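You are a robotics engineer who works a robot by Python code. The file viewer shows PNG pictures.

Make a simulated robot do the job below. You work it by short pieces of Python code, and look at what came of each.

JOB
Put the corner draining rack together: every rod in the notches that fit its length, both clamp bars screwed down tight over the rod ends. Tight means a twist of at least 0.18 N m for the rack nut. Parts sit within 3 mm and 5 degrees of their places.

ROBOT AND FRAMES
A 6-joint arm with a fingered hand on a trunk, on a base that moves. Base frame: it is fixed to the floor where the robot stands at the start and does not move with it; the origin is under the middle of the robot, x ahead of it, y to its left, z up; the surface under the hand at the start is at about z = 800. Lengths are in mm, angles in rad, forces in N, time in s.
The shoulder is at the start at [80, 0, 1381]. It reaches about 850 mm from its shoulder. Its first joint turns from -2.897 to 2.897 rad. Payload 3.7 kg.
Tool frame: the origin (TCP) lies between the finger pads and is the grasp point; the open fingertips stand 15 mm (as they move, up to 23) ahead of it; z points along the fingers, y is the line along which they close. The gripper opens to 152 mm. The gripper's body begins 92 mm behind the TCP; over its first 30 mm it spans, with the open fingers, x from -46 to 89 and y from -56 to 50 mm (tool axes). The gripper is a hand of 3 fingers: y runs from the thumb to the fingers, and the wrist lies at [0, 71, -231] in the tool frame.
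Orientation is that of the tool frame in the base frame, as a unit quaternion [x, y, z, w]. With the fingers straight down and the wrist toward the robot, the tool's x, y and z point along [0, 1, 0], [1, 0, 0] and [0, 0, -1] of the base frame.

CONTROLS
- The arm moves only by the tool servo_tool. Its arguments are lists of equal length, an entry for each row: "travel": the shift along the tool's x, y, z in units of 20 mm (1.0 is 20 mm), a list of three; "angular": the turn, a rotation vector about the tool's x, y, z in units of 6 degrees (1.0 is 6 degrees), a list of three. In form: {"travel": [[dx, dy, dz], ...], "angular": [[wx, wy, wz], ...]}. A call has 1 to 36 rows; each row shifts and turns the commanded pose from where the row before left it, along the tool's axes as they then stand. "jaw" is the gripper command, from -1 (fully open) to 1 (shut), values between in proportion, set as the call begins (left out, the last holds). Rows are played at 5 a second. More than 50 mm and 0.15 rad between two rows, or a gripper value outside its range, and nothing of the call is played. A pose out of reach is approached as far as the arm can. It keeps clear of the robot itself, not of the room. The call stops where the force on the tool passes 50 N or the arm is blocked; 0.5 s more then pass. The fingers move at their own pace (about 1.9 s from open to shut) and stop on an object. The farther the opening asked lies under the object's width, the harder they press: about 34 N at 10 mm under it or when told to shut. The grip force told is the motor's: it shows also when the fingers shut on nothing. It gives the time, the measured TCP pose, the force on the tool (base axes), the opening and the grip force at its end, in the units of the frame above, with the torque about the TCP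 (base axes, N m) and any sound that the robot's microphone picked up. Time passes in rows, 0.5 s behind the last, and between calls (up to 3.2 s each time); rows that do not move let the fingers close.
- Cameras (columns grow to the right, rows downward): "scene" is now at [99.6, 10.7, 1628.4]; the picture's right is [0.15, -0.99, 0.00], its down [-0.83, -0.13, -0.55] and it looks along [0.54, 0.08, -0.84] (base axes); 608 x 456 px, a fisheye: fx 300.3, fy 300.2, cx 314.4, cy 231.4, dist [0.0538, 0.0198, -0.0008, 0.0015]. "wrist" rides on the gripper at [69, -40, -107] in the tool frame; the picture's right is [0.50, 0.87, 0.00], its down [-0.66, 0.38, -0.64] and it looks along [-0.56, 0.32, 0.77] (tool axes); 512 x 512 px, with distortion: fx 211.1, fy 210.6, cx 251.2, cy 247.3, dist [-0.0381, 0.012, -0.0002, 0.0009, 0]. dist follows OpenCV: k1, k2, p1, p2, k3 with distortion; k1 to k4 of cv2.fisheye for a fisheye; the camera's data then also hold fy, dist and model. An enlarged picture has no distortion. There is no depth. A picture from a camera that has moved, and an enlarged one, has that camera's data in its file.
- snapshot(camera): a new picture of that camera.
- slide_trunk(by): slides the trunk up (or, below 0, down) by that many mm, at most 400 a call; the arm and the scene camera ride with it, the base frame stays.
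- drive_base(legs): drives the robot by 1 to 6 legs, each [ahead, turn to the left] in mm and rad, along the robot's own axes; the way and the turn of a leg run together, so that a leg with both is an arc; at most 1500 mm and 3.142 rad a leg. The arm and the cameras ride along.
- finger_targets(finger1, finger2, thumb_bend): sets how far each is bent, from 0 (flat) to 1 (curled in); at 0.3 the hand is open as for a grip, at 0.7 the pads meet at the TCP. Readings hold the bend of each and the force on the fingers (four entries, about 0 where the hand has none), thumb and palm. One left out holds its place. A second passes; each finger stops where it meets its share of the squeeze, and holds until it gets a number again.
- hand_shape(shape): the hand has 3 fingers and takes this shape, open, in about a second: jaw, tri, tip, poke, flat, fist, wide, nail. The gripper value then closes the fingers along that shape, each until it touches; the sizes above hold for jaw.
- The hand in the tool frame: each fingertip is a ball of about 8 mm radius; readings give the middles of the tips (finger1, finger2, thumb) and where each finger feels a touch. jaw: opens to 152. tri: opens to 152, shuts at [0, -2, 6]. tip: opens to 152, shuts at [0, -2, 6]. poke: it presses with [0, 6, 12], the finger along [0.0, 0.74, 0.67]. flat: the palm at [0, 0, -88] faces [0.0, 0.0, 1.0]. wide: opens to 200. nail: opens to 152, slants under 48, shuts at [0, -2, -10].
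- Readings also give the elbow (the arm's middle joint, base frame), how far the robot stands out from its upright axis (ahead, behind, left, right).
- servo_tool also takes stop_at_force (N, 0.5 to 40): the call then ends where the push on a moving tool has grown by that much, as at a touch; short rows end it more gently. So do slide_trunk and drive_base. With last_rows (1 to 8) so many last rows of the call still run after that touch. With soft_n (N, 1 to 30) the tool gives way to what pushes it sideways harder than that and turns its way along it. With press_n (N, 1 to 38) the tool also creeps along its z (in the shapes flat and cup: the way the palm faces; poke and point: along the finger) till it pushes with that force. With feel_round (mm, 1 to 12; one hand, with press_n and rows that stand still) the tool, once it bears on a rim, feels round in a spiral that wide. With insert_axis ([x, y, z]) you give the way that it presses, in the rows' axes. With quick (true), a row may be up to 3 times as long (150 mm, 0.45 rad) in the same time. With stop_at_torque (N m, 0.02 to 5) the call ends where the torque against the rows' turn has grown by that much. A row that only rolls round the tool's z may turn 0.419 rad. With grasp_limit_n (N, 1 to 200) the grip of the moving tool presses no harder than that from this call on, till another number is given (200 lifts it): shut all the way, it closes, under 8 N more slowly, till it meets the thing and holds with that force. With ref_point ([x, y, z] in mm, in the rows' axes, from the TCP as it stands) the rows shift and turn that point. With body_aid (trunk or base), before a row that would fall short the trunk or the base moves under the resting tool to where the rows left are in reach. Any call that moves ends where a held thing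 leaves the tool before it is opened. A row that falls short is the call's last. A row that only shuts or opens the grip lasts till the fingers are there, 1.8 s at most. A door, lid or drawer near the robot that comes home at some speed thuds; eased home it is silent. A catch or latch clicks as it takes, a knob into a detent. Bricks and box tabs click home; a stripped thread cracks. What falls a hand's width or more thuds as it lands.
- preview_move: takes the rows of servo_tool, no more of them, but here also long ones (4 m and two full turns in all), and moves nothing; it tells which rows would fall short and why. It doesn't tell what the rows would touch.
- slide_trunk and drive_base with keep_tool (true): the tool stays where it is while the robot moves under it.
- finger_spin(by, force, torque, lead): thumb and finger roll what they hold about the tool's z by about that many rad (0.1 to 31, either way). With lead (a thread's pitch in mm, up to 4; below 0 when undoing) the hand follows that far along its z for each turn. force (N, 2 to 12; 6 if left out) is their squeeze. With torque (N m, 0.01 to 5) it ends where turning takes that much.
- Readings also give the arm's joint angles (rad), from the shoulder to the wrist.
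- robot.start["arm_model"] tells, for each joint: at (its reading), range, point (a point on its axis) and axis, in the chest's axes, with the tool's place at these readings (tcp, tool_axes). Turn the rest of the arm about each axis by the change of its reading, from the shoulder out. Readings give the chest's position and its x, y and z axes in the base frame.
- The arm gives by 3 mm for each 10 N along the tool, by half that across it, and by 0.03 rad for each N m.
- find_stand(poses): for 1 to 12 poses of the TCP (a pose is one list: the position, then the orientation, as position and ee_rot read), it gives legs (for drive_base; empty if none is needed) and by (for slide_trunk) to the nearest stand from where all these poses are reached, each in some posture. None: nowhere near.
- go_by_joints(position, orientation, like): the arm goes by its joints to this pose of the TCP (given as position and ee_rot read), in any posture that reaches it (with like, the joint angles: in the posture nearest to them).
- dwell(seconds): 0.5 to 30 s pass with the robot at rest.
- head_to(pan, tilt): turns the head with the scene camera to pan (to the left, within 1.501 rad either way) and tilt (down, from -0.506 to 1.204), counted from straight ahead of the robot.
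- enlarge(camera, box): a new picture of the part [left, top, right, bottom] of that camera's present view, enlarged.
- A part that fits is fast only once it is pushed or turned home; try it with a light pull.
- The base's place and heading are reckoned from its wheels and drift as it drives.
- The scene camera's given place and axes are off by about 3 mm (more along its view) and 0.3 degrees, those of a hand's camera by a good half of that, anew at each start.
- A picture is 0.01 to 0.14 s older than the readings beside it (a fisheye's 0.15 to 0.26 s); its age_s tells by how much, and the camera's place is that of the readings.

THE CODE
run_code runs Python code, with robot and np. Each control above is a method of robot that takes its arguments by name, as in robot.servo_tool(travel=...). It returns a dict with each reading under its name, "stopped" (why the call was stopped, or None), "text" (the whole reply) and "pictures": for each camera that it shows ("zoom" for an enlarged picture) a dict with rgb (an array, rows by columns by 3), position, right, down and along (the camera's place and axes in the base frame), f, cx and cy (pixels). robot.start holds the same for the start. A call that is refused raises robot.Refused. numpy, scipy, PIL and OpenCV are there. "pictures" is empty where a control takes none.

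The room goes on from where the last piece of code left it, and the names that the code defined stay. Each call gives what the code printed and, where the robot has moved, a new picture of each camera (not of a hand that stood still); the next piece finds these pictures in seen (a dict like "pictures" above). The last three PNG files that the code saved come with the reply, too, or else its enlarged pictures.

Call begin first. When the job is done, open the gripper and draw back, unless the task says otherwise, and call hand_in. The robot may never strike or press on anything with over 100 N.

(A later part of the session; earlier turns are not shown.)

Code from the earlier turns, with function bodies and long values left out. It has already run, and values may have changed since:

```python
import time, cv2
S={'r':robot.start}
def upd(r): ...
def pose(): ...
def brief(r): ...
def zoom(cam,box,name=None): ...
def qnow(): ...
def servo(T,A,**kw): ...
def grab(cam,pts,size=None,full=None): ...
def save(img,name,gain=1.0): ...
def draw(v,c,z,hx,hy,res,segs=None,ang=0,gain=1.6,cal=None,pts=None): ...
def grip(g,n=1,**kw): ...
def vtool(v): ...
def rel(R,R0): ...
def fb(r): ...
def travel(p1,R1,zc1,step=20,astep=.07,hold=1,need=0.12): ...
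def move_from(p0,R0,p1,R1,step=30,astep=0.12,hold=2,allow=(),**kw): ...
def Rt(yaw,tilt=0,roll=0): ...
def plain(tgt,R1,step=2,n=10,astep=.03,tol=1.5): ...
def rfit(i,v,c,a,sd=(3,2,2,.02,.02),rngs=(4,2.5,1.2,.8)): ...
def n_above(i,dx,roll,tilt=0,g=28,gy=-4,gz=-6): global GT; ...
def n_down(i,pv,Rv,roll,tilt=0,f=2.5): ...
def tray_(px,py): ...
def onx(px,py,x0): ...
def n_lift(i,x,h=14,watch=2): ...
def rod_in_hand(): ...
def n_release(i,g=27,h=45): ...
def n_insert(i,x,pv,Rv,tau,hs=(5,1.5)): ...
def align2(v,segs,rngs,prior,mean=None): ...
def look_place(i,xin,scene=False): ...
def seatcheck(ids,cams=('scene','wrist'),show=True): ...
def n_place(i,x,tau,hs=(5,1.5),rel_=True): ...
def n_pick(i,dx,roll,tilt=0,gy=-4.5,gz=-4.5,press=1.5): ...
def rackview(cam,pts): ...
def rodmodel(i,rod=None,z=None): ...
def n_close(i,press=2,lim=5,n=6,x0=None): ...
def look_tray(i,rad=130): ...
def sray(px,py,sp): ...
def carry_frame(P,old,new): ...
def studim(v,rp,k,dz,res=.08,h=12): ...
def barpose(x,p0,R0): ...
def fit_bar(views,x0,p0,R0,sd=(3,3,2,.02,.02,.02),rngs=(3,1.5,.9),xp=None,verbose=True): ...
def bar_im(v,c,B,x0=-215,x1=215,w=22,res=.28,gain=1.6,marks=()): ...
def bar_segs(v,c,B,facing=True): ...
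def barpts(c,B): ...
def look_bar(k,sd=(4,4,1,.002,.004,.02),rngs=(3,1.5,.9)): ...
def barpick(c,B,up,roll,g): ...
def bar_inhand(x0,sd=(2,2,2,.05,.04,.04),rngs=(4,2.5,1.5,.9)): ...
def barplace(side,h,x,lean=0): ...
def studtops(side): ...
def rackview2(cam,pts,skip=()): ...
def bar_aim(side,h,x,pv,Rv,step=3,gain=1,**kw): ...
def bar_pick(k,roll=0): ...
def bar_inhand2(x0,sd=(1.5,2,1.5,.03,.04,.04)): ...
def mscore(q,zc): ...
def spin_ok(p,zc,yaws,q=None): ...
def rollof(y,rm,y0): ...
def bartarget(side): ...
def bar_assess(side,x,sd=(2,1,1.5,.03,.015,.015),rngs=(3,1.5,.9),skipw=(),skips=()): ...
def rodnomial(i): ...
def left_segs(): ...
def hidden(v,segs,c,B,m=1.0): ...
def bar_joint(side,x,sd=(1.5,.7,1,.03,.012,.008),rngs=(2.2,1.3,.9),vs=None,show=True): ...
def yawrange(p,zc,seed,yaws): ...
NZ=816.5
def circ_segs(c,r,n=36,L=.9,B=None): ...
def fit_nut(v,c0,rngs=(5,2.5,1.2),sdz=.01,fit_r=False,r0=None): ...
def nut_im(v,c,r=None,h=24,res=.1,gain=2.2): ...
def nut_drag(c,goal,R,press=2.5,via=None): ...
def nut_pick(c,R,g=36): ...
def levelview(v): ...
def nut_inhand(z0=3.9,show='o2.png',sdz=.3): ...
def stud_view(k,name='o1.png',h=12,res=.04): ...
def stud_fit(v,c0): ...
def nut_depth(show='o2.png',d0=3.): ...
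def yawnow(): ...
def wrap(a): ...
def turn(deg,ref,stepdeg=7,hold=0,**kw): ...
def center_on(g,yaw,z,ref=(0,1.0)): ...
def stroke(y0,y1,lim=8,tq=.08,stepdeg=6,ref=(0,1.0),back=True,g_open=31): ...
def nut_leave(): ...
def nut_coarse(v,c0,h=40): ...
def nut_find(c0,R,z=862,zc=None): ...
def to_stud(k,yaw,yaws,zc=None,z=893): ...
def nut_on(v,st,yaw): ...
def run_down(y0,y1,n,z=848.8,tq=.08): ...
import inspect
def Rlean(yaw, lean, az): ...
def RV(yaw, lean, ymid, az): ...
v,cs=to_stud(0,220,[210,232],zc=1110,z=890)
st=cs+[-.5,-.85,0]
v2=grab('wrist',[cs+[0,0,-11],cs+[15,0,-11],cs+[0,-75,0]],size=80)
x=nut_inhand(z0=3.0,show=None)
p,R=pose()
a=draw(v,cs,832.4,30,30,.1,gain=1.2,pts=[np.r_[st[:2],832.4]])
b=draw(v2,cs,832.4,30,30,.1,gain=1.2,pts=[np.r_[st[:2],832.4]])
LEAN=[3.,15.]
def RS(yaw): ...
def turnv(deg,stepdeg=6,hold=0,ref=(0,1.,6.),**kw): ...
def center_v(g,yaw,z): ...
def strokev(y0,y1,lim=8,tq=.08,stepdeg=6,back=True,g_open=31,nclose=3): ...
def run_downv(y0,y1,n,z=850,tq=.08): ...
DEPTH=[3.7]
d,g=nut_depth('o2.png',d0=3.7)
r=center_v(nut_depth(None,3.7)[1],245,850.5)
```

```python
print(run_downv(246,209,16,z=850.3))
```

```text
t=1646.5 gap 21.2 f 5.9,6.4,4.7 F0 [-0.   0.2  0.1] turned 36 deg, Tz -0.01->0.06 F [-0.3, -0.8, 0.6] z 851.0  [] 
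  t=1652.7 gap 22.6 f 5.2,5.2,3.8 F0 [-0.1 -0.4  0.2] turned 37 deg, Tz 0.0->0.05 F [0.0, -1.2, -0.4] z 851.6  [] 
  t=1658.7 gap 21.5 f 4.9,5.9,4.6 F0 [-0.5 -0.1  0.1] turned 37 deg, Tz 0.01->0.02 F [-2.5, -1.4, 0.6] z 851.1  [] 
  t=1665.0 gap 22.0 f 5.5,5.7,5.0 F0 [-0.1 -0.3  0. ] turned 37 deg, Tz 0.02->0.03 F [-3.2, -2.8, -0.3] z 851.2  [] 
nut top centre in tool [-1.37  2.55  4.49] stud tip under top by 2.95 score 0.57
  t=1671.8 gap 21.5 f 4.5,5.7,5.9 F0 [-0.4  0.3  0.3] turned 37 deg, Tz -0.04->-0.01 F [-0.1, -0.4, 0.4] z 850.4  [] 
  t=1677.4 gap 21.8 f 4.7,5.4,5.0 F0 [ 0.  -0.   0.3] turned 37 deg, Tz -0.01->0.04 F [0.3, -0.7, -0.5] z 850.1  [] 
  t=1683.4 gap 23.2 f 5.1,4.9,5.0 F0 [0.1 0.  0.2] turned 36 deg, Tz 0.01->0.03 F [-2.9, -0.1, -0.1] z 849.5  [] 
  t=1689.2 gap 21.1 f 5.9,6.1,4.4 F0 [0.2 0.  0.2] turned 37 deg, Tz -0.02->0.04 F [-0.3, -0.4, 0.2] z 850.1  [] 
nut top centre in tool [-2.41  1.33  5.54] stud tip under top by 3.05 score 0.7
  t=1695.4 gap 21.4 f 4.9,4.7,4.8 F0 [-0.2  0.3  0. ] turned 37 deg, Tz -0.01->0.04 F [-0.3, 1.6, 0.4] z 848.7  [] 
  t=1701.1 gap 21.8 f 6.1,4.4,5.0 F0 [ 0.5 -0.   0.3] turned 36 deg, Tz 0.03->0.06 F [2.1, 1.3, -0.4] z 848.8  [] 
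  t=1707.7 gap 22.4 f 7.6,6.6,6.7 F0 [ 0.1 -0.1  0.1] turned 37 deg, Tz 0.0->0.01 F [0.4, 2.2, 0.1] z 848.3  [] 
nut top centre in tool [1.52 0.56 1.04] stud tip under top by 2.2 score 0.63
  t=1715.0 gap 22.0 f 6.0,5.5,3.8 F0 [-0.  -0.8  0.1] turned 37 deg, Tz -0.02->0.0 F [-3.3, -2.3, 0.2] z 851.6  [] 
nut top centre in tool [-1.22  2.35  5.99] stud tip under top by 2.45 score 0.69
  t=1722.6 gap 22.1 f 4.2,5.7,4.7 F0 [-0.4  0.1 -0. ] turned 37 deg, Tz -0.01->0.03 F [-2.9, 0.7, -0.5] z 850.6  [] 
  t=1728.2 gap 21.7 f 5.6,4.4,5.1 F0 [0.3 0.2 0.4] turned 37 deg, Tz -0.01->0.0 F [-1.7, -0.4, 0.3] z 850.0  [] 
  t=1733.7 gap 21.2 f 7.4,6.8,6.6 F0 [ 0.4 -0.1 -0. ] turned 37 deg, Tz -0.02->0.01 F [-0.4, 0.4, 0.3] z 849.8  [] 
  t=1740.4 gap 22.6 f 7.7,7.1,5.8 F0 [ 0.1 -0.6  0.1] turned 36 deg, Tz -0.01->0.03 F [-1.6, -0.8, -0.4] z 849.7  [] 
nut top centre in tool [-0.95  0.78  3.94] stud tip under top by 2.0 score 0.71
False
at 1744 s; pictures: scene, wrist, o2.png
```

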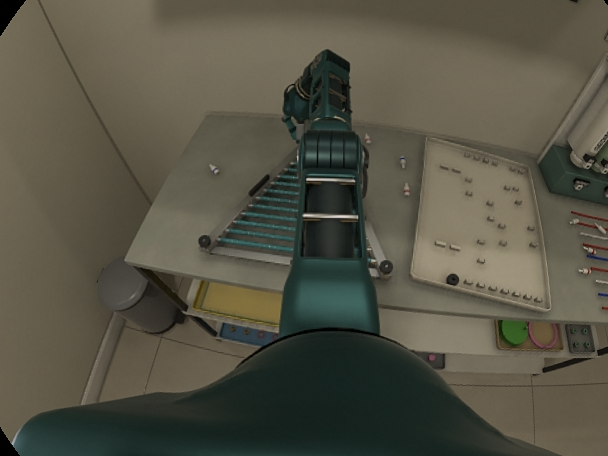

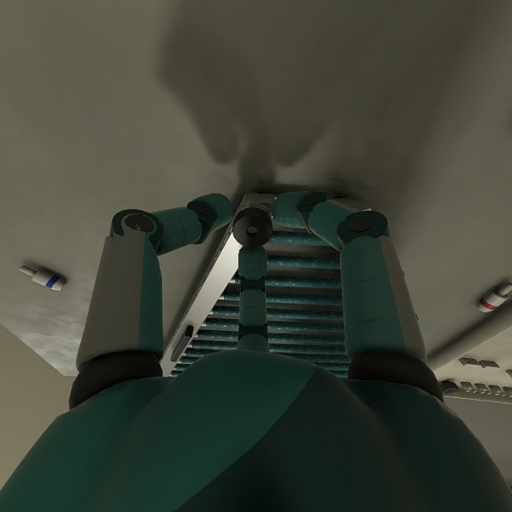

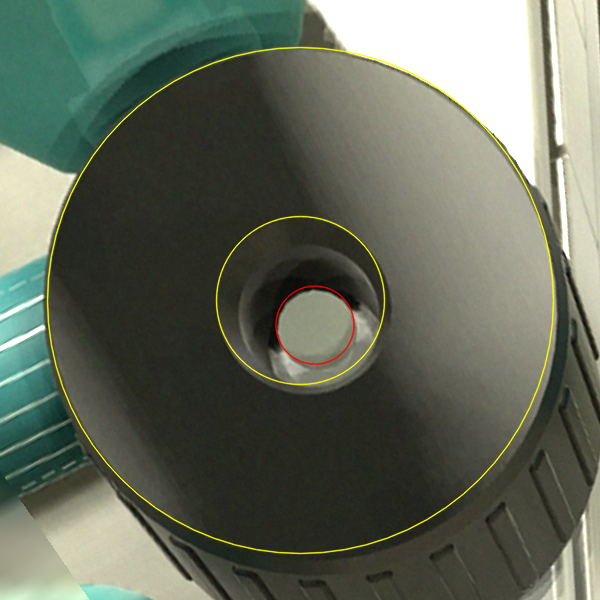

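```python
print(run_downv(246,209,16,z=850))
```

```text
t=1746.5 gap 22.9 f 6.7,6.4,5.7 F0 [ 0.3 -0.4  0. ] turned 37 deg, Tz -0.02->0.0 F [-3.4, -1.6, -0.1] z 849.4  [] 
  t=1752.3 gap 21.2 f 5.8,5.1,4.9 F0 [ 0.4 -0.2 -0. ] turned 36 deg, Tz 0.03->0.02 F [0.7, -0.4, -0.1] z 848.6  [] 
  t=1758.9 gap 20.8 f 7.9,7.2,6.7 F0 [ 0.1 -0.4  0.3] turned 37 deg, Tz 0.03->0.0 F [-1.6, -0.2, 0.2] z 849.2  [] 
  t=1765.5 gap 22.1 f 6.4,6.5,6.6 F0 [-0.   0.2 -0.1] turned 36 deg, Tz -0.02->0.03 F [-1.2, -0.4, 0.0] z 849.7  [] 
nut top centre in tool [-0.5   1.06  3.19] stud tip under top by 1.4 score 0.76
  t=1772.4 gap 21.5 f 5.9,5.0,3.7 F0 [-0.2 -0.3  0.2] turned 36 deg, Tz -0.03->0.04 F [-0.7, -1.8, -0.9] z 850.6  [] 
nut top centre in tool [-1.36  2.48  7.19] stud tip under top by 1.75 score 0.79
  t=1779.3 gap 23.6 f 4.4,5.1,4.3 F0 [-0.1 -0.   0. ] turned 37 deg, Tz -0.04->0.01 F [-0.3, 0.4, 0.4] z 848.7  [] 
  t=1785.4 gap 24.6 f 4.9,4.0,4.1 F0 [-0.  -0.3  0. ] turned 37 deg, Tz 0.01->0.04 F [-0.7, -0.3, 0.5] z 848.8  [] 
  t=1791.1 gap 24.0 f 4.5,3.6,4.0 F0 [ 0.1 -0.1  0.2] turned 37 deg, Tz -0.02->0.02 F [-1.1, 0.1, 0.4] z 849.1  [] 
nut top centre in tool [-0.27  1.02  3.34] stud tip under top by 1.65 score 0.81
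  t=1798.2 gap 21.6 f 6.6,8.1,7.1 F0 [ 0.3  0.6 -0. ] turned 37 deg, Tz -0.02->0.02 F [-1.7, -1.2, -0.4] z 849.0  [] 
  t=1805.0 gap 22.8 f 4.9,5.6,4.4 F0 [-0.4  0.  -0.1] turned 37 deg, Tz -0.02->0.02 F [-3.0, 0.4, 0.5] z 850.6  [] 
  t=1811.2 gap 23.0 f 4.1,5.9,4.1 F0 [-0.2  0.1  0.2] turned 37 deg, Tz 0.02->0.05 F [-1.9, 0.3, -0.8] z 849.2  [] 
  t=1816.7 gap 20.9 f 5.7,5.1,5.5 F0 [-0.   0.1  0.3] turned 37 deg, Tz 0.01->0.01 F [-2.3, -0.5, -0.1] z 849.2  [] 
nut top centre in tool [-2.22  2.24  6.44] stud tip under top by 1.4 score 0.86
  t=1823.6 gap 20.9 f 7.5,7.1,6.8 F0 [ 0.1 -0.1  0. ] turned 37 deg, Tz -0.04->0.0 F [-0.5, 0.2, -0.3] z 848.4  [] 
  t=1829.5 gap 22.0 f 5.3,6.4,5.7 F0 [-0.4  0.3  0. ] turned 37 deg, Tz -0.03->0.02 F [-0.6, 1.7, 0.3] z 848.9  [] 
  t=1835.2 gap 20.5 f 6.5,5.2,5.5 F0 [ 0.1 -0.  -0.1] turned 37 deg, Tz -0.04->0.03 F [-1.1, 0.9, 0.4] z 849.4  [] 
  t=1841.1 gap 21.2 f 7.7,7.2,6.5 F0 [-0.1 -0.4 -0. ] turned 36 deg, Tz 0.0->0.03 F [-1.2, 0.6, -0.5] z 849.8  [] 
nut top centre in tool [-0.54  2.01  5.99] stud tip under top by 1.05 score 0.93
False
at 1844 s; pictures: scene, wrist, o2.png
```

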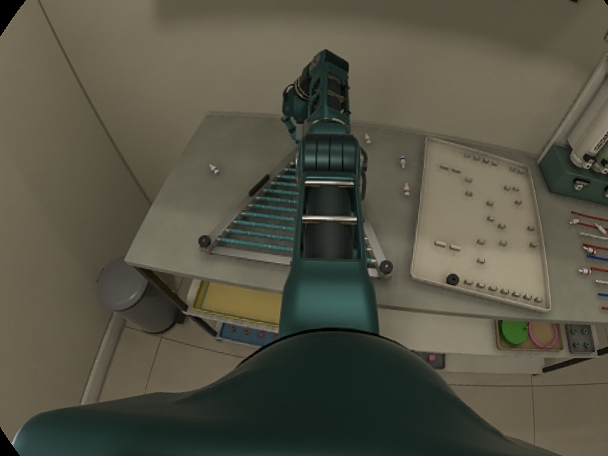

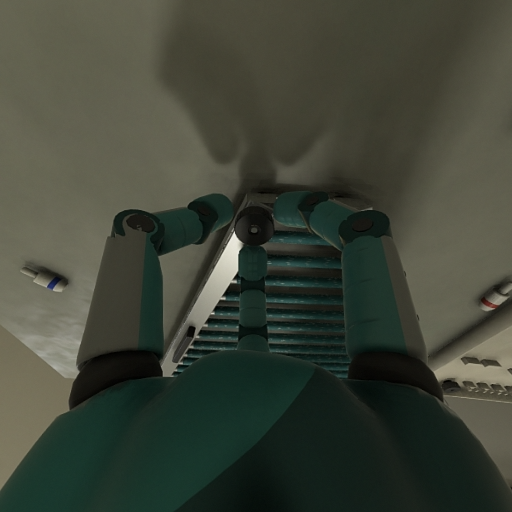

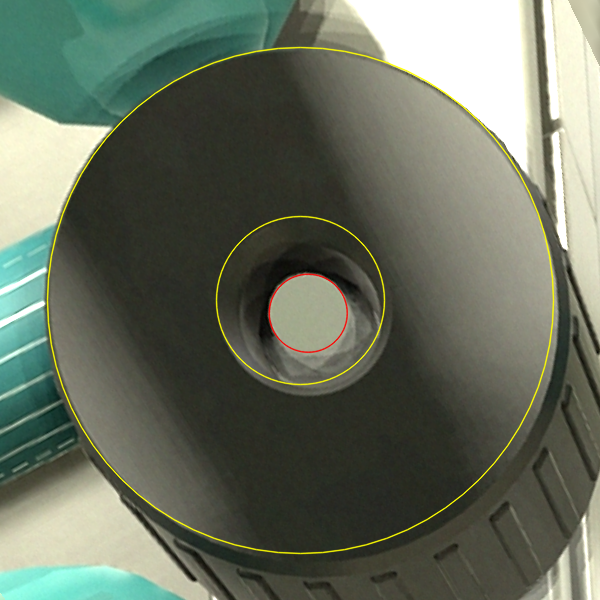

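```python
DEPTH[0]=.6;print(run_downv(246,209,14,z=849.6))
```

```text
t=1847.2 gap 22.9 f 5.6,4.2,4.5 F0 [ 0.2 -0.3  0.2] turned 36 deg, Tz -0.02->0.01 F [1.2, 0.6, 0.2] z 849.7  [] 
  t=1853.3 gap 20.8 f 6.1,4.6,5.5 F0 [0.5 0.  0.4] turned 37 deg, Tz 0.0->0.04 F [0.3, 0.8, 0.7] z 849.2  [] 
  t=1858.9 gap 22.9 f 5.2,4.1,4.4 F0 [ 0.1 -0.2  0.3] turned 37 deg, Tz 0.0->0.04 F [-1.3, 3.2, 0.3] z 848.7  [] 
  t=1864.4 gap 22.4 f 4.7,3.2,4.6 F0 [ 0.5 -0.4  0.5] turned 37 deg, Tz 0.02->0.04 F [-0.8, 2.5, 0.0] z 848.8  [] 
nut top centre in tool [0.41 1.   5.39] stud tip under top by 0.7 score 0.9
  t=1870.8 gap 20.2 f 6.0,6.1,5.9 F0 [ 0.3 -0.2  0.3] turned 37 deg, Tz -0.03->0.05 F [-1.6, 0.2, 0.6] z 848.7  [] 
  t=1876.3 gap 21.6 f 5.4,4.8,5.2 F0 [-0.1 -0.1  0. ] turned 37 deg, Tz 0.0->0.02 F [0.6, -0.6, -0.1] z 847.5  [] 
  t=1883.3 gap 22.2 f 7.6,6.7,5.2 F0 [ 0.2 -0.6  0.1] turned 37 deg, Tz -0.02->0.06 F [0.4, 1.1, -0.5] z 849.7  [] 
  t=1889.0 gap 22.0 f 5.1,6.0,4.7 F0 [-0.3 -0.2  0.1] turned 18 deg, Tz -0.04->0.04 F [-0.2, 0.1, -0.2] z 849.3 STOP stopped in row 4: the torque grew by the amount asked; the commanded pose i [] 
True
at 1889 s; pictures: scene, wrist, o2.png
```

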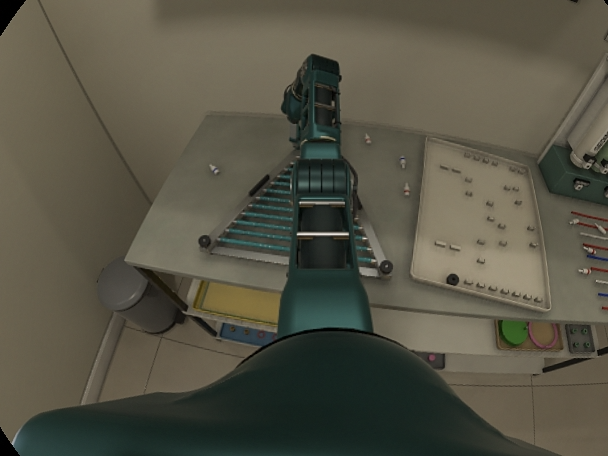

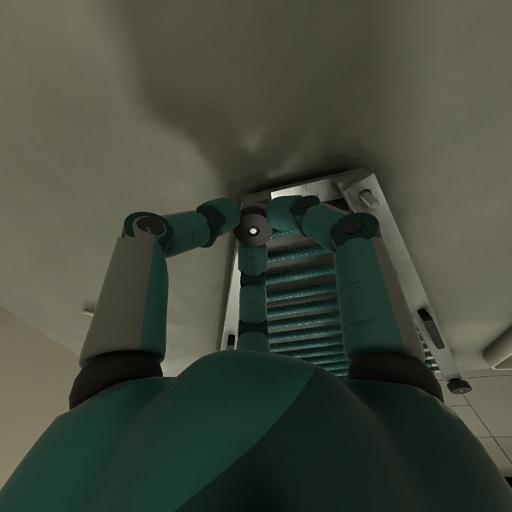

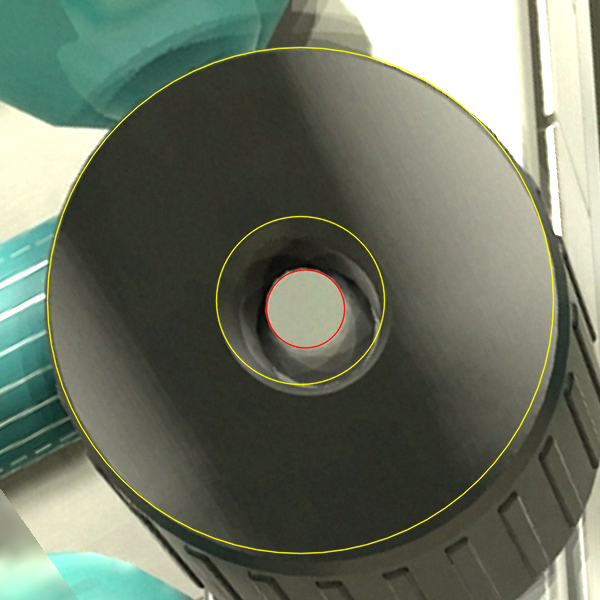

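```python
def tq_mean(n=4):
    T=[];F=[]
    for i in range(n):
        r=upd(robot.dwell(seconds=.5));T.append(r['ft_torque']);F.append(r['mean force'])
    return np.mean(T,0),np.mean(F,0),np.array(T)[:,2]
r=grip(31,3);print(r['text'][:1500])
r=turnv(-wrap(246-yawnow()),10,hold=1)
d,g=nut_depth('o2.png',d0=0);r=center_v(g,246,849.3)
print('open',tq_mean(4))
r=servo([[0,0,0]]*5,[[0,0,0]]*5,jaw=1,grasp_limit_n=15);print(fb(r));print('shut',tq_mean(3))
for i in range(6):
    r=turnv(5,2.5,stop_at_torque=.15);T,F,Tz=tq_mean(2);print(round(yawnow(),1),r['stopped'] and r['stopped'][:50],T,F,Tz,r['finger forces'],r['finger_gap'],r.get('sound',''))
    if T[2]>.24: break
```

```text
clock: 1890.3
position: [777.3, 442.4, 849.2]
ee_rot: [0.934, -0.356, 0.025, -0.012]
force: [-1.2, -0.2, 0.2]
mean force: [-0.32, -0.07, -0.02]
ft_torque: [0.01, -0.01, 0.0]
finger_gap: 30.2
finger_force: 0.0
shape: tip
bend: [0.62, 0.62, 0.62]
finger forces: [0.1, 0.1, 0.1, 0.0, 0.0, 0.0]
fingertips: [[20.0, 11.7, 6.1], [-20.3, 12.6, 5.7], [0.2, -23.0, 5.5]]
joint angles: [-0.15, 1.189, 0.0, 0.747, 0.403, -1.312, 2.512]
elbow: [466.9, 335.0, 1016.3]
joints allow a turn about the tool's z of: [0.349, -0.349]
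trunk travel left (down, up): [-471.0, 369.0]
robot x, y, heading: [61.5, 265.4, 0.053]
stands out: [823.0, 268.0, 304.0, 304.0]
chest position: [63.2, 266.0, 1110.2]
chest axes: [[0.9986, 0.0523, -0.0001], [-0.0523, 0.9986, 0.0], [0.0001, 0.0, 1.0]]
head pan, tilt: [0.15, 0.99]
stops so far: 1
nut top centre in tool [-0.59  1.67  6.19] stud tip under top by 0.55 score 0.91
open (array([ 0.01, -0.  , -0.01]), array([ 0.08, -0.01,  0.1 ]), array([ 0.  ,  0.  , -0.01, -0.03]))
gap=22.4 ff=15.0 F=[0.03, -0.34, 0.23] fingers=[14.0, 13.6, 0.0, 0.0, 11.4, 0.0] tips=[[16.1, 8.8, 6.6], [-16.2, 8.5, 5.9], [-0.1, -18.4, 4.8]] touch=[[10.6, 7.3, 5.9], [-12.5, 6.1, 6.5], [0.7, -13.4, 5.0]]
shut (array([-0.03,  0.03,  0.06]), array([-0.04, -1.36,  0.23]), array([0.07, 0.05, 0.07]))
-119.2 None [-0.03  0.04  0.11] [-0.35 -1.07  0.01] [0.11 0.11] [14.3, 14.0, 0.0, 0.0, 11.6, 0.0] 22.5 
-124.0 None [-0.06  0.04  0.1 ] [-0.44 -0.17  0.19] [0.11 0.08] [13.7, 13.9, 0.0, 0.1, 12.3, 0.0] 22.1 
-129.2 None [-0.04  0.04  0.09] [-0.92 -0.23 -1.88] [0.08 0.1 ] [13.8, 14.1, 0.0, 0.0, 12.5, 0.0] 21.9 
-134.0 None [-0.04  0.03  0.09] [-1.11 -0.22 -0.69] [0.1  0.08] [14.4, 14.8, 0.1, 0.1, 12.9, 0.0] 22.4 
-138.9 None [-0.01  0.03  0.14] [-0.49  0.07 -0.25] [0.14 0.13] [14.7, 14.6, 0.0, 0.1, 13.0, 0.0] 22.5 
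-144.1 None [-0.03  0.04  0.13] [-0.77  0.11 -0.09] [0.12 0.14] [15.1, 15.1, 0.0, 0.0, 12.9, 0.0] 22.2
at 1909 s; pictures: scene, wrist, o2.png
```

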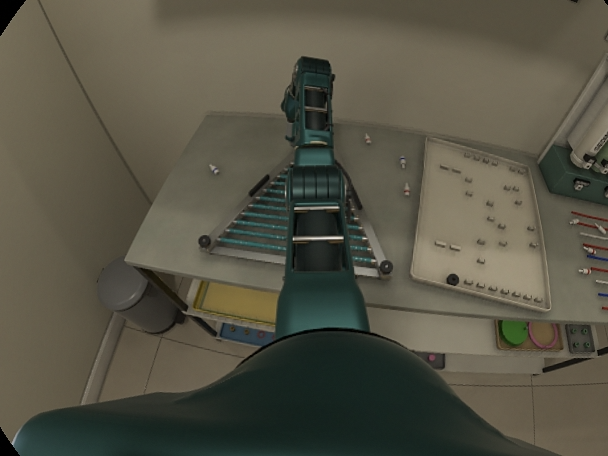

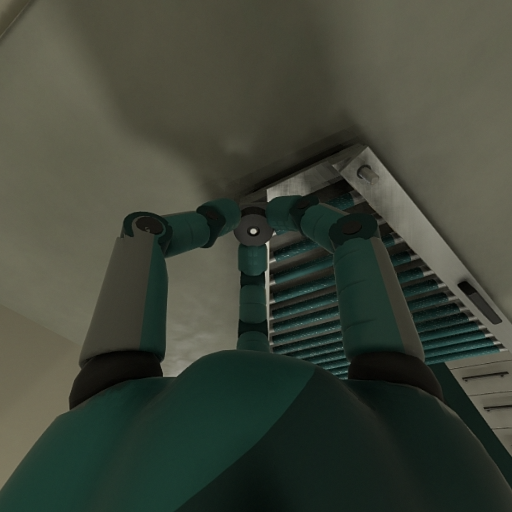

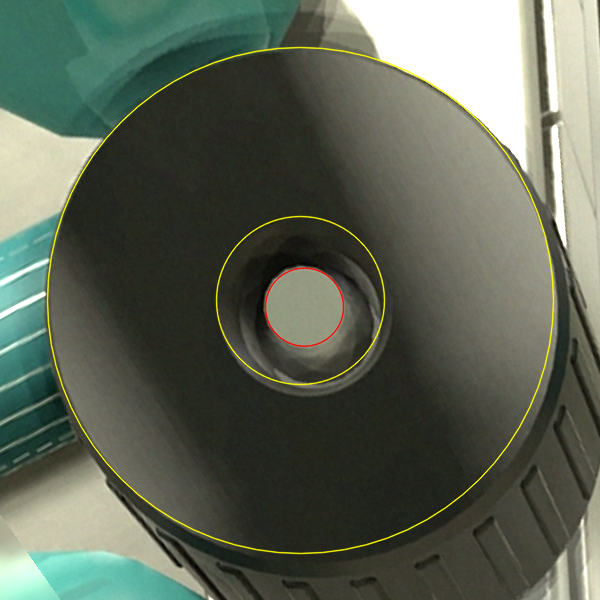

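```python
def knurl(): 
    return zoom('wrist',[228,192,278,232])['rgb']
def strip(ims,name='o1.png',gain=3.):
    out=[]
    for im in ims:
        im=cv2.resize(im,(300,240),interpolation=cv2.INTER_AREA).astype(np.float32);m=np.percentile(im[110:170,100:200].mean(-1),50);im=np.clip(im*90/m,0,255).astype(np.uint8).copy();cv2.line(im,(150,0),(150,60),(255,0,0),1);out.append(im)
    while len(out)%4: out.append(np.zeros_like(out[0]))
    save(np.vstack([np.hstack(out[i:i+4]) for i in range(0,len(out),4)]),name)
def tighten_v(y0,y1,goal=.27,lim=18,step=5,z=849.3,pics=True,recenter=True):
    r=grip(31,4);r=turnv(-wrap(y0-yawnow()),10,hold=1)
    if recenter: d,g=nut_depth('o2.png',d0=-.3);r=center_v(g,y0,z)
    T0=tq_mean(3)[0][2]
    r=servo([[0,0,0]]*5,[[0,0,0]]*5,jaw=1,grasp_limit_n=lim);print('zero',round(T0,3),fb(r)[:110]);ims=[knurl()] if pics else []
    while wrap(yawnow()-y1)>2:
        r=turnv(min(step,wrap(yawnow()-y1)),2.5,stop_at_torque=.2);T,F,Tz=tq_mean(2);print(' ',round(yawnow(),1),r['stopped'] and r['stopped'][:50],'Tz',Tz,'F',F,r['finger forces'],r['finger_gap'],r.get('sound',''))
        if pics: ims.append(knurl())
        if T[2]>goal: break
    if pics: strip(ims)
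    return T[2]
print(tighten_v(246,209))
```

```text
nut top centre in tool [-0.52  1.51  5.49] stud tip under top by 0.3 score 0.94
zero -0.013 gap=23.4 ff=18.1 F=[-0.06, 0.06, 0.13] fingers=[14.9, 15.4, 0.0, 0.0, 14.4, 0.0] tips=[[15.7, 9.3, 4.5], [-16.
  -118.8 None Tz [0.12 0.1 ] F [-1.43  1.42 -1.71] [15.8, 16.6, 0.0, 0.0, 13.4, 0.0] 23.4 
  -124.0 None Tz [0.04 0.08] F [ 0.31  0.72 -0.79] [14.6, 16.6, 0.0, 0.1, 12.9, 0.1] 23.1 
  -128.8 None Tz [0.12 0.04] F [-2.25 -0.23 -1.72] [14.0, 16.6, 0.0, 0.0, 13.0, 0.1] 23.1 
  -133.7 None Tz [0.13 0.12] F [-2.93 -0.27 -1.19] [14.4, 16.6, 0.0, 0.1, 13.5, 0.0] 23.0 
  -138.8 None Tz [0.15 0.12] F [-2.6  -0.43  0.05] [14.7, 16.7, 0.0, 0.0, 13.9, 0.0] 23.1 
  -143.7 None Tz [0.13 0.15] F [-2.86 -0.61  0.12] [14.7, 16.7, 0.0, 0.0, 13.0, 0.1] 22.7 
  -148.8 None Tz [0.15 0.13] F [-3.59  1.15 -0.02] [14.6, 17.8, 0.0, 0.0, 13.7, 0.1] 23.1 
  -150.7 None Tz [0.16 0.14] F [-3.42  0.76 -0.33] [14.5, 17.6, 0.0, 0.1, 13.5, 0.0] 22.8 
0.15000000000000002
at 1931 s; pictures: scene, wrist, o2.png, o1.png
```

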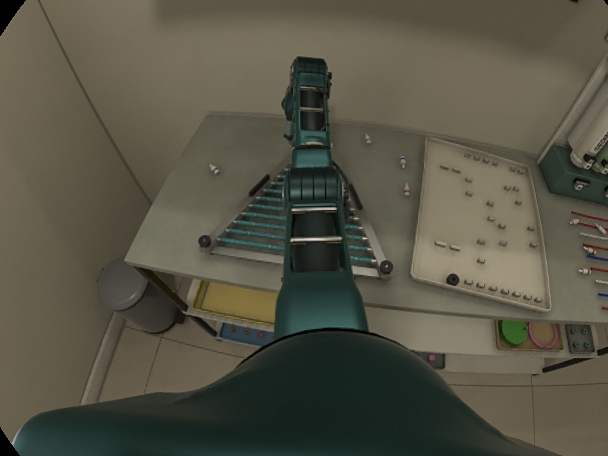

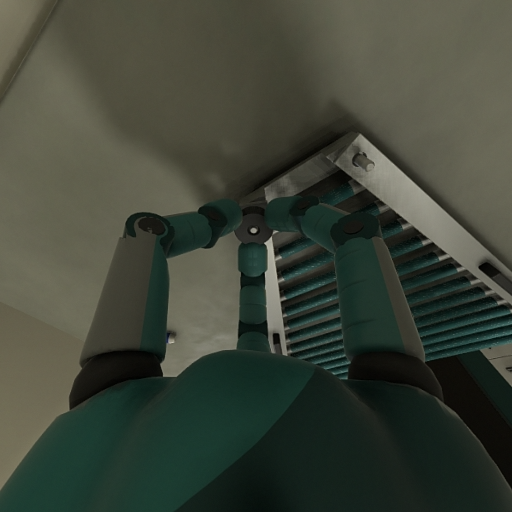

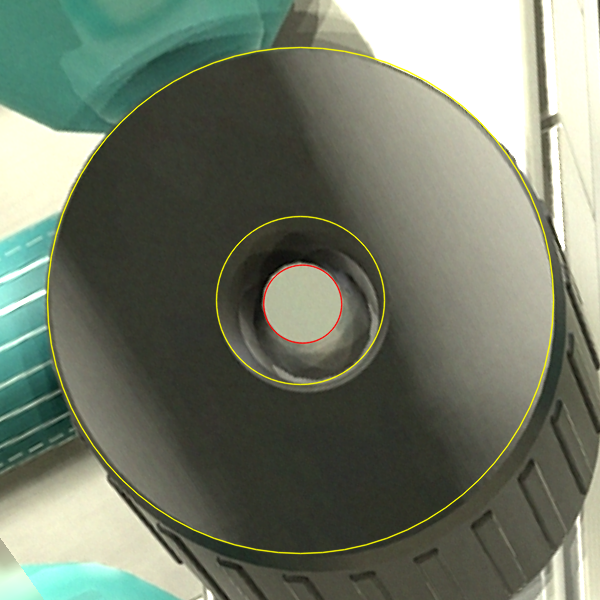

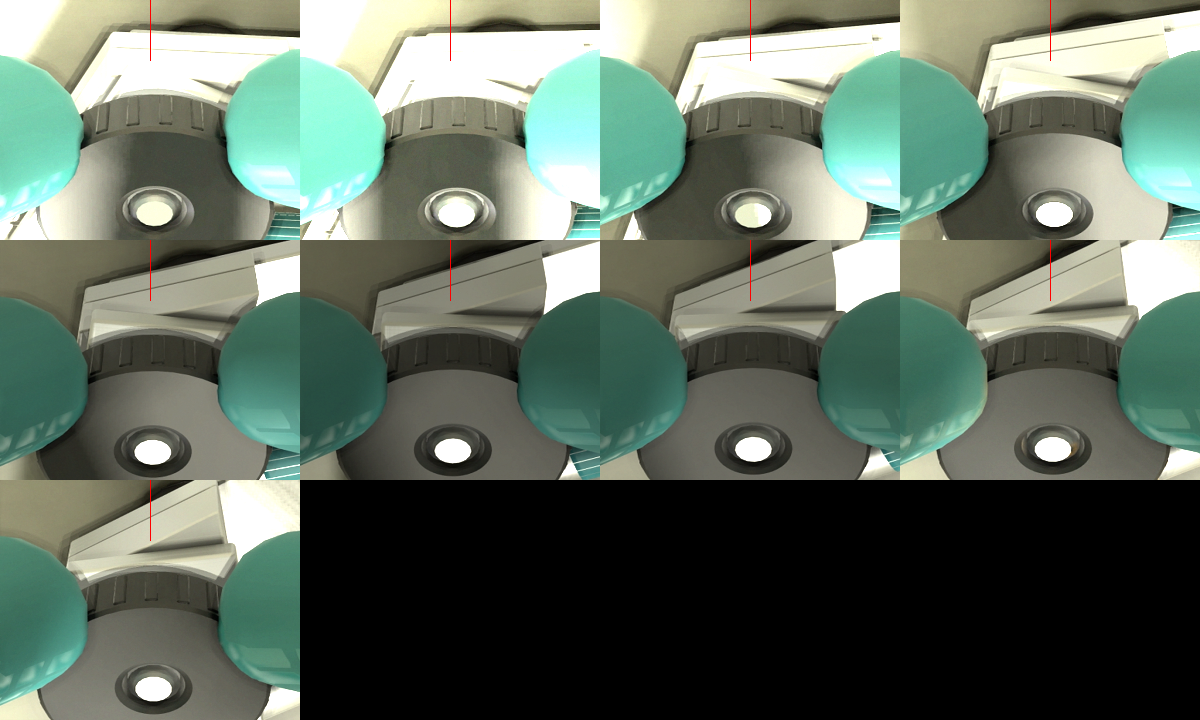

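```python
for i in range(2):
    T=tighten_v(246,209,step=7.5)
    if T>.27: break
```

```text
nut top centre in tool [-2.06  1.26  6.49] stud tip under top by 0.5 score 0.9
zero 0.007 gap=23.2 ff=18.2 F=[-0.12, -0.53, 0.14] fingers=[16.4, 15.5, 0.0, 0.0, 14.7, 0.1] tips=[[15.7, 8.7, 5.7], [-14
  -121.4 None Tz [0.14 0.14] F [-0.45 -0.78 -1.83] [16.0, 15.4, 0.0, 0.0, 14.4, 0.1] 23.2 
  -128.9 None Tz [0.18 0.18] F [-1.19 -2.36 -2.29] [16.7, 16.4, 0.1, 0.0, 13.9, 0.0] 23.2 
  -136.2 None Tz [0.15 0.14] F [-1.66 -0.43 -0.06] [15.9, 16.3, 0.0, 0.1, 15.0, 0.0] 22.6 
  -143.6 None Tz [0.17 0.16] F [-1.52 -0.63 -1.5 ] [16.0, 16.4, 0.0, 0.1, 15.1, 0.0] 22.3 
  -150.8 None Tz [0.18 0.23] F [-1.66 -0.68 -1.64] [16.6, 17.0, 0.1, 0.0, 14.9, 0.0] 22.1 
nut top centre in tool [-1.52  1.73  6.99] stud tip under top by 0.5 score 0.86
zero -0.003 gap=20.5 ff=17.9 F=[-0.21, -0.29, 0.13] fingers=[15.3, 13.6, 0.0, 0.0, 12.8, 0.0] tips=[[16.1, 8.4, 5.7], [-13
  -120.6 stopped in row 3: the torque grew by the amount as Tz [0.16 0.16] F [ 0.42 -0.75  0.11] [17.0, 15.6, 0.1, 0.0, 15.1, 0.0] 20.6 
  -127.8 None Tz [0.24 0.2 ] F [ 0.71 -0.1   0.2 ] [17.0, 15.9, 0.0, 0.0, 16.0, 0.1] 20.5 
  -135.5 None Tz [0.2  0.22] F [ 0.87 -0.89  0.21] [17.2, 16.0, 0.0, 0.1, 15.7, 0.1] 20.6 
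  -142.7 None Tz [0.23 0.19] F [ 0.28 -0.04  0.26] [16.9, 16.5, 0.0, 0.0, 16.7, 0.0] 20.8 
  -150.6 None Tz [0.28 0.27] F [-0.15  0.37  0.39] [16.9, 16.8, 0.0, 0.0, 17.0, 0.0] 20.6
at 1969 s; pictures: scene, wrist, o2.png, o1.png
```

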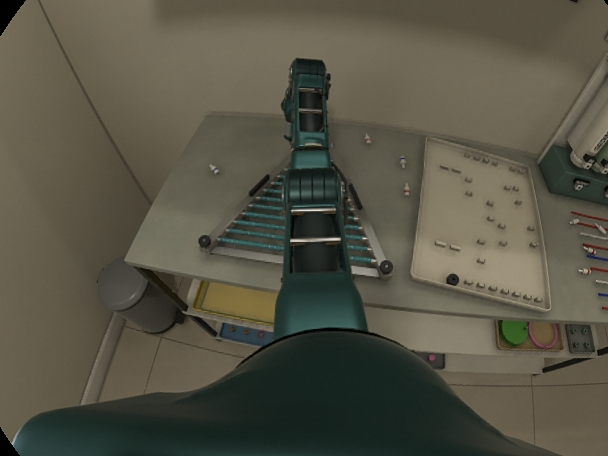

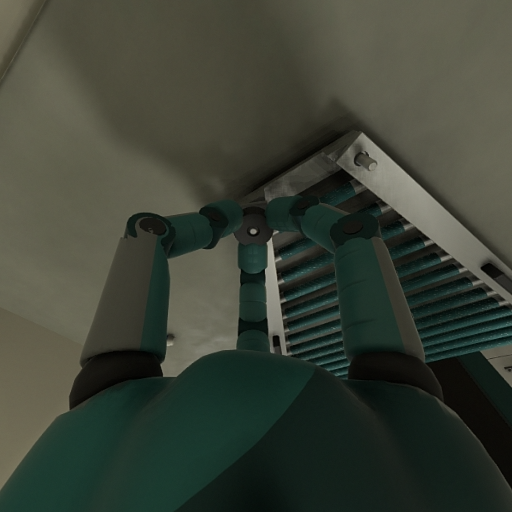

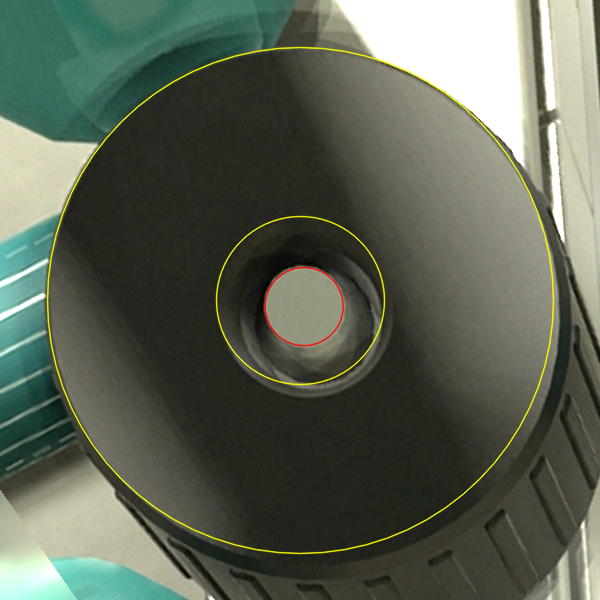

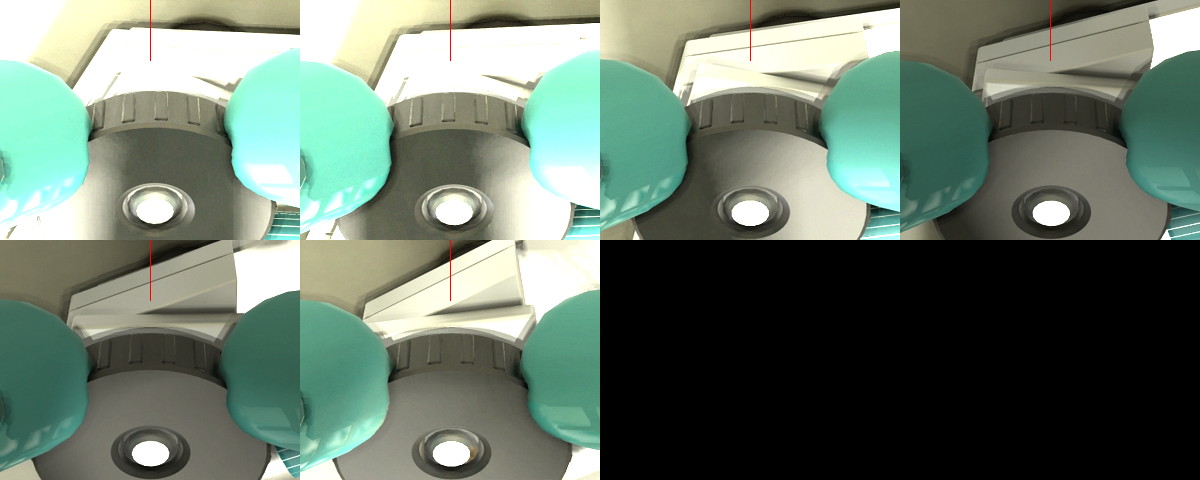

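```python
print(tq_mean(6))
T=tighten_v(246,224,goal=.29,lim=20,step=5.5);print(tq_mean(5))
```

```text
(array([-0.  ,  0.01,  0.18]), array([-0.01,  0.46,  0.26]), array([0.21, 0.19, 0.2 , 0.18, 0.2 , 0.13]))
nut top centre in tool [0.44 0.02 4.39] stud tip under top by 0.4 score 0.9
zero 0.003 gap=22.6 ff=14.5 F=[-0.22, 0.03, 0.29] fingers=[11.5, 12.2, 0.0, 0.0, 11.3, 0.1] tips=[[16.9, 8.5, 5.0], [-15.
  -119.0 None Tz [0.16 0.15] F [-0.07 -0.34 -0.01] [17.0, 17.9, 0.0, 0.0, 16.7, 0.0] 22.5 
  -124.4 None Tz [0.27 0.25] F [ 0.25 -0.36 -0.35] [18.3, 18.4, 0.1, 0.0, 18.2, 0.0] 22.9 
  -130.1 None Tz [0.3  0.29] F [-0.23  0.16  0.02] [20.3, 18.3, 0.0, 0.1, 17.4, 0.0] 22.5 
(array([-0.01,  0.03,  0.23]), array([-0.57,  0.13, -0.08]), array([0.25, 0.22, 0.25, 0.21, 0.23]))
at 1987 s; pictures: scene, wrist, o2.png, o1.png
```

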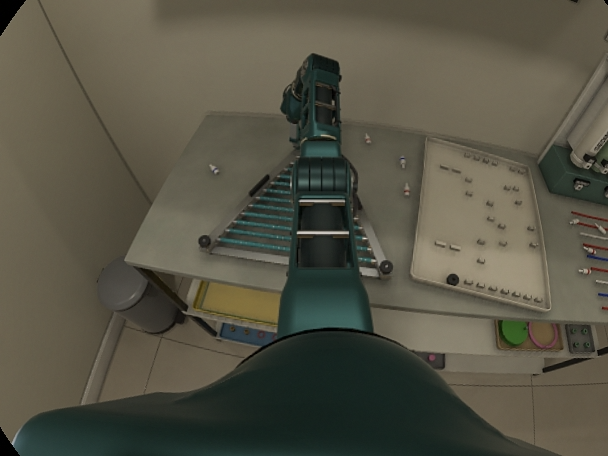

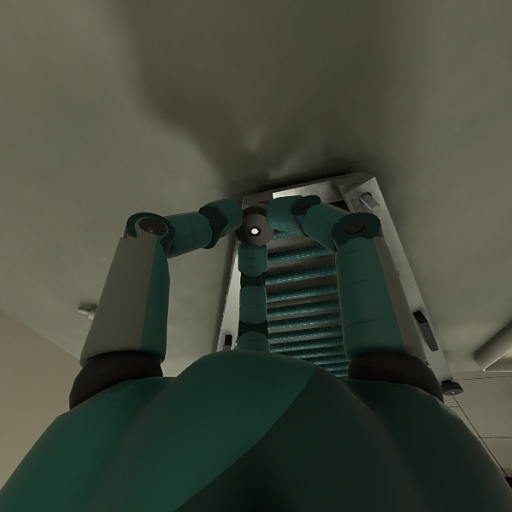

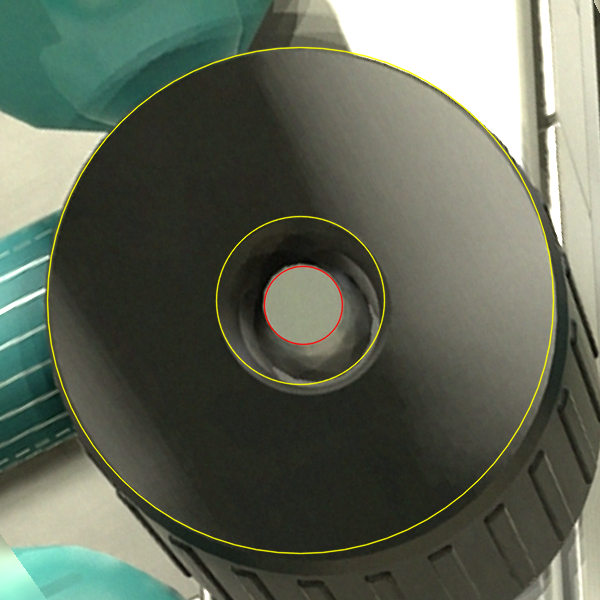

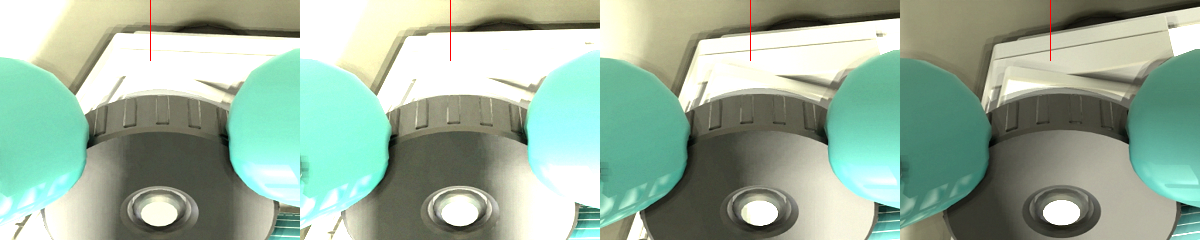

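```python
r=grip(33,4);r=nut_leave();print(brief(r))
r=travel([680,330,905],Rt(215),1200,step=22);print(brief(r))
R=Rt(-140)
c2=nut_find([457,49],R)
v=grab('wrist',[[457,49,NZ],[495,84,NZ]],size=130);save(draw(v,[490,65],NZ,80,70,.25,pts=[c2,[495,84,NZ]]),'o2.png')
```

```text
t=1992.4 pos=[777.8, 444.8, 896.3] q=[0.938, -0.346, 0.026, -0.01] F=[-0.3, -0.5, -0.1] T=[-0.03, 0.05, -0.02] gap=34.3 ff=0.1 stop=None
t=1997.0 pos=[678.3, 328.5, 906.4] q=[0.888, -0.459, 0.001, 0.003] F=[0.4, -0.1, 0.3] T=[-0.02, 0.0, -0.02] gap=34.5 ff=0.1 stop=None
trunk 1430.0 0.33503926372704074
nut at [457.77  48.85 816.5 ] (19, 17)
at 2007 s; pictures: scene, wrist, o1.png, o2.png
```

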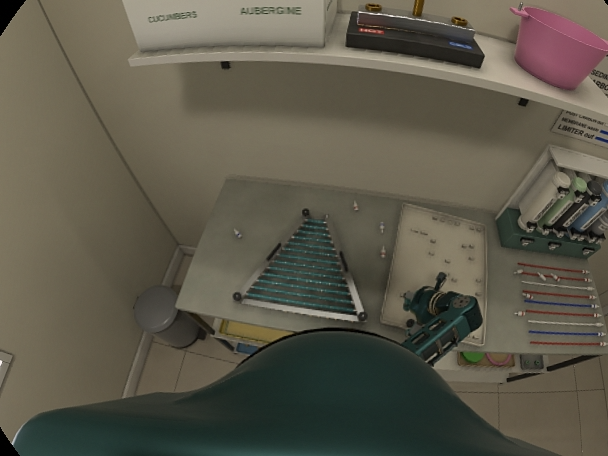

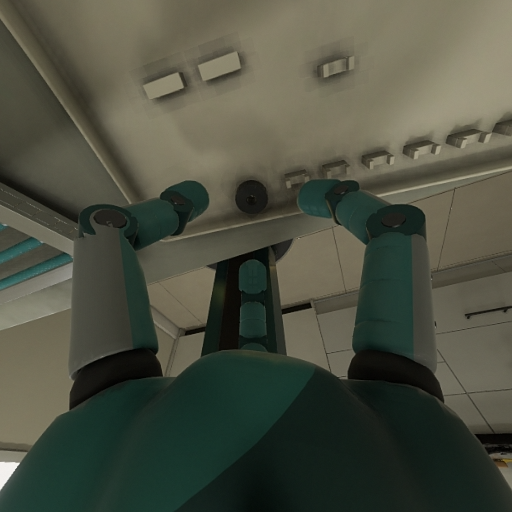

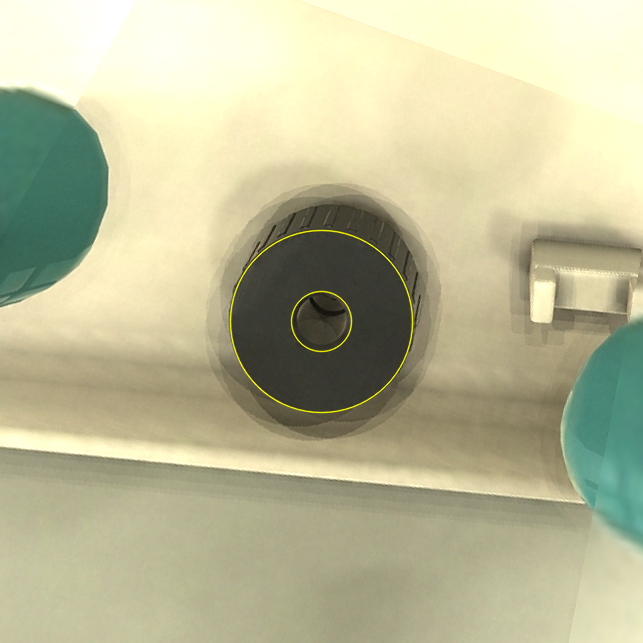

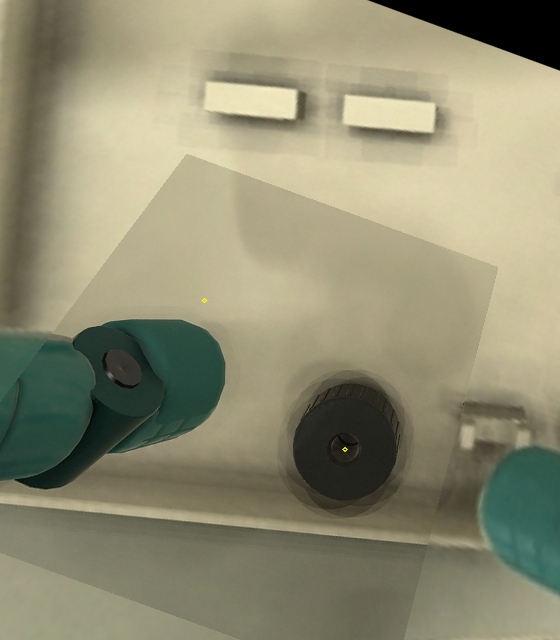

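```python
r=nut_drag(c2,[499,87],R)
c2=nut_find([495,84],R)
```

```text
[[8.6, 4.7, 4.7], [-8.4, 4.8, 6.1], [0.2, -10.1, 5.9]]
STOP stopped in row 5: the force on the tool changed by as much as was aske [459.0, 48.8, 834.8]
touch [459.0, 48.8, 834.8] gap=4.4 ff=0.0 F=[-0.7, -0.3, 0.4] fingers=[0.0, 0.3, 0.0, 0.0, 0.1, 0.0] tips=[[8.6, 4.7, 4.7], [-8.4, 4.8, 6.1], [0.2, -10.1, 5.9]] touch=None
None [497.9, 86.1, 835.2] gap=4.2 ff=0.1 F=[0.3, 0.0, 3.1] fingers=[3.1, 0.2, 0.0, 0.1, 0.1, 0.1] tips=[[8.6, 4.7, 4.7], [-8.4, 4.8, 6.1], [0.2, -10.1, 5.9]] touch=[[8.3, 4.2, 16.1], None, None]
nut at [496.91  86.13 816.5 ] (19, 17)
at 2021 s; pictures: scene, wrist, o1.png
```

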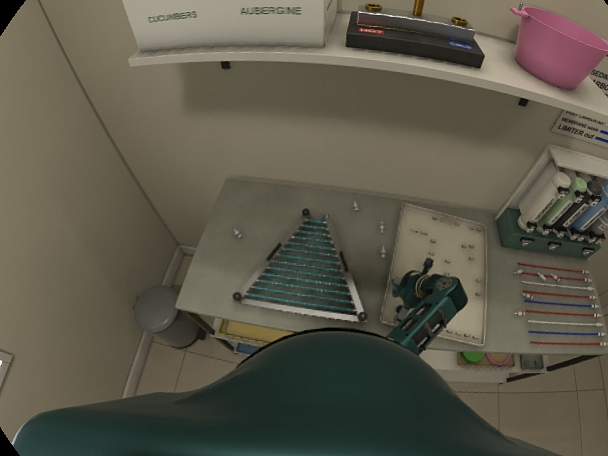

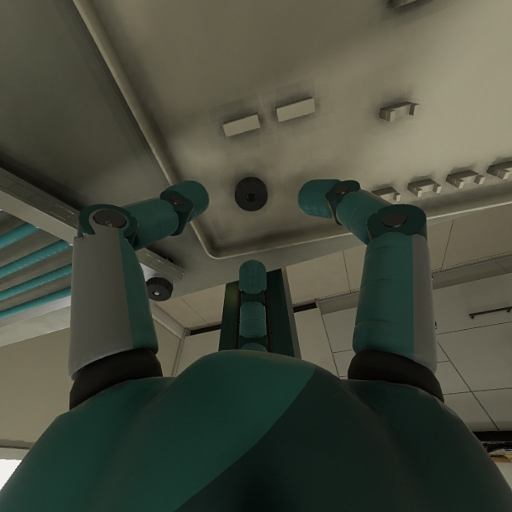

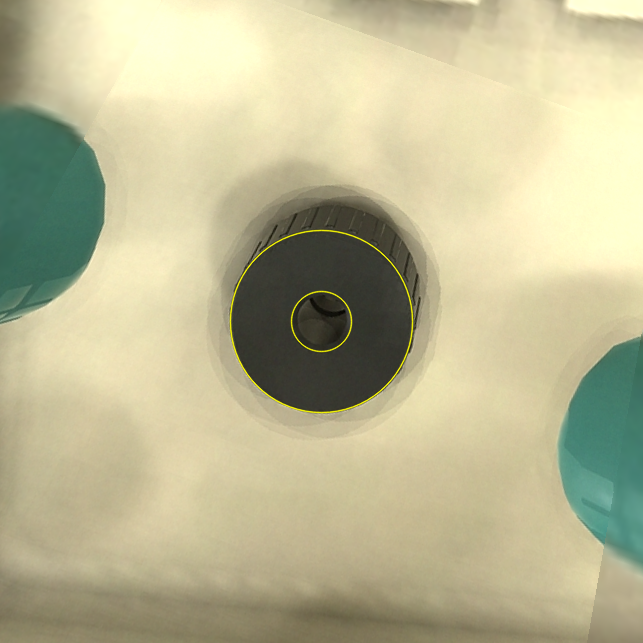

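```python
r=nut_pick(c2,R)
x=nut_inhand(z0=3.0,show='o1.png');gN=x[:3].copy();print(gN)
```

```text
nut [497.17  84.37 816.5 ] (19, 19) in tool [ 3.44 -0.16 27.97]
down [497.8, 82.7, 820.1] gap=36.2 ff=0.0 F=[0.27, 0.16, 0.25] fingers=[0.0, 0.1, 0.0, 0.0, 0.0, 0.0] tips=[[22.3, 13.2, 5.7], [-23.3, 12.8, 6.1], [0.0, -25.9, 6.4]] touch=None
shut [498.0, 82.6, 820.0] gap=21.3 ff=7.7 F=[0.08, -0.03, 0.23] fingers=[6.5, 6.8, 0.0, 0.1, 6.7, 0.1] tips=[[16.8, 9.3, 5.5], [-16.3, 9.2, 6.3], [0.5, -16.8, 5.8]] touch=[[11.7, 6.4, 4.7], [-11.6, 6.5, 6.1], [-0.1, -11.4, 6.4]]
up [498.7, 82.8, 844.4] gap=21.3 ff=8.0 F=[-0.14, -0.06, -0.49] fingers=[6.5, 6.9, 0.0, 0.0, 6.7, 0.0] tips=[[16.8, 9.3, 5.5], [-16.3, 9.2, 6.3], [0.5, -16.8, 5.8]] touch=[[11.7, 7.4, 4.9], [-10.9, 6.3, 5.9], [-0.7, -11.3, 6.4]]
nut in hand [0.49 2.32 3.19] [-0.86  1.24] 28 25
[0.49 2.32 3.19]
at 2031 s; pictures: scene, wrist, o2.png, o3.png, o1.png
```

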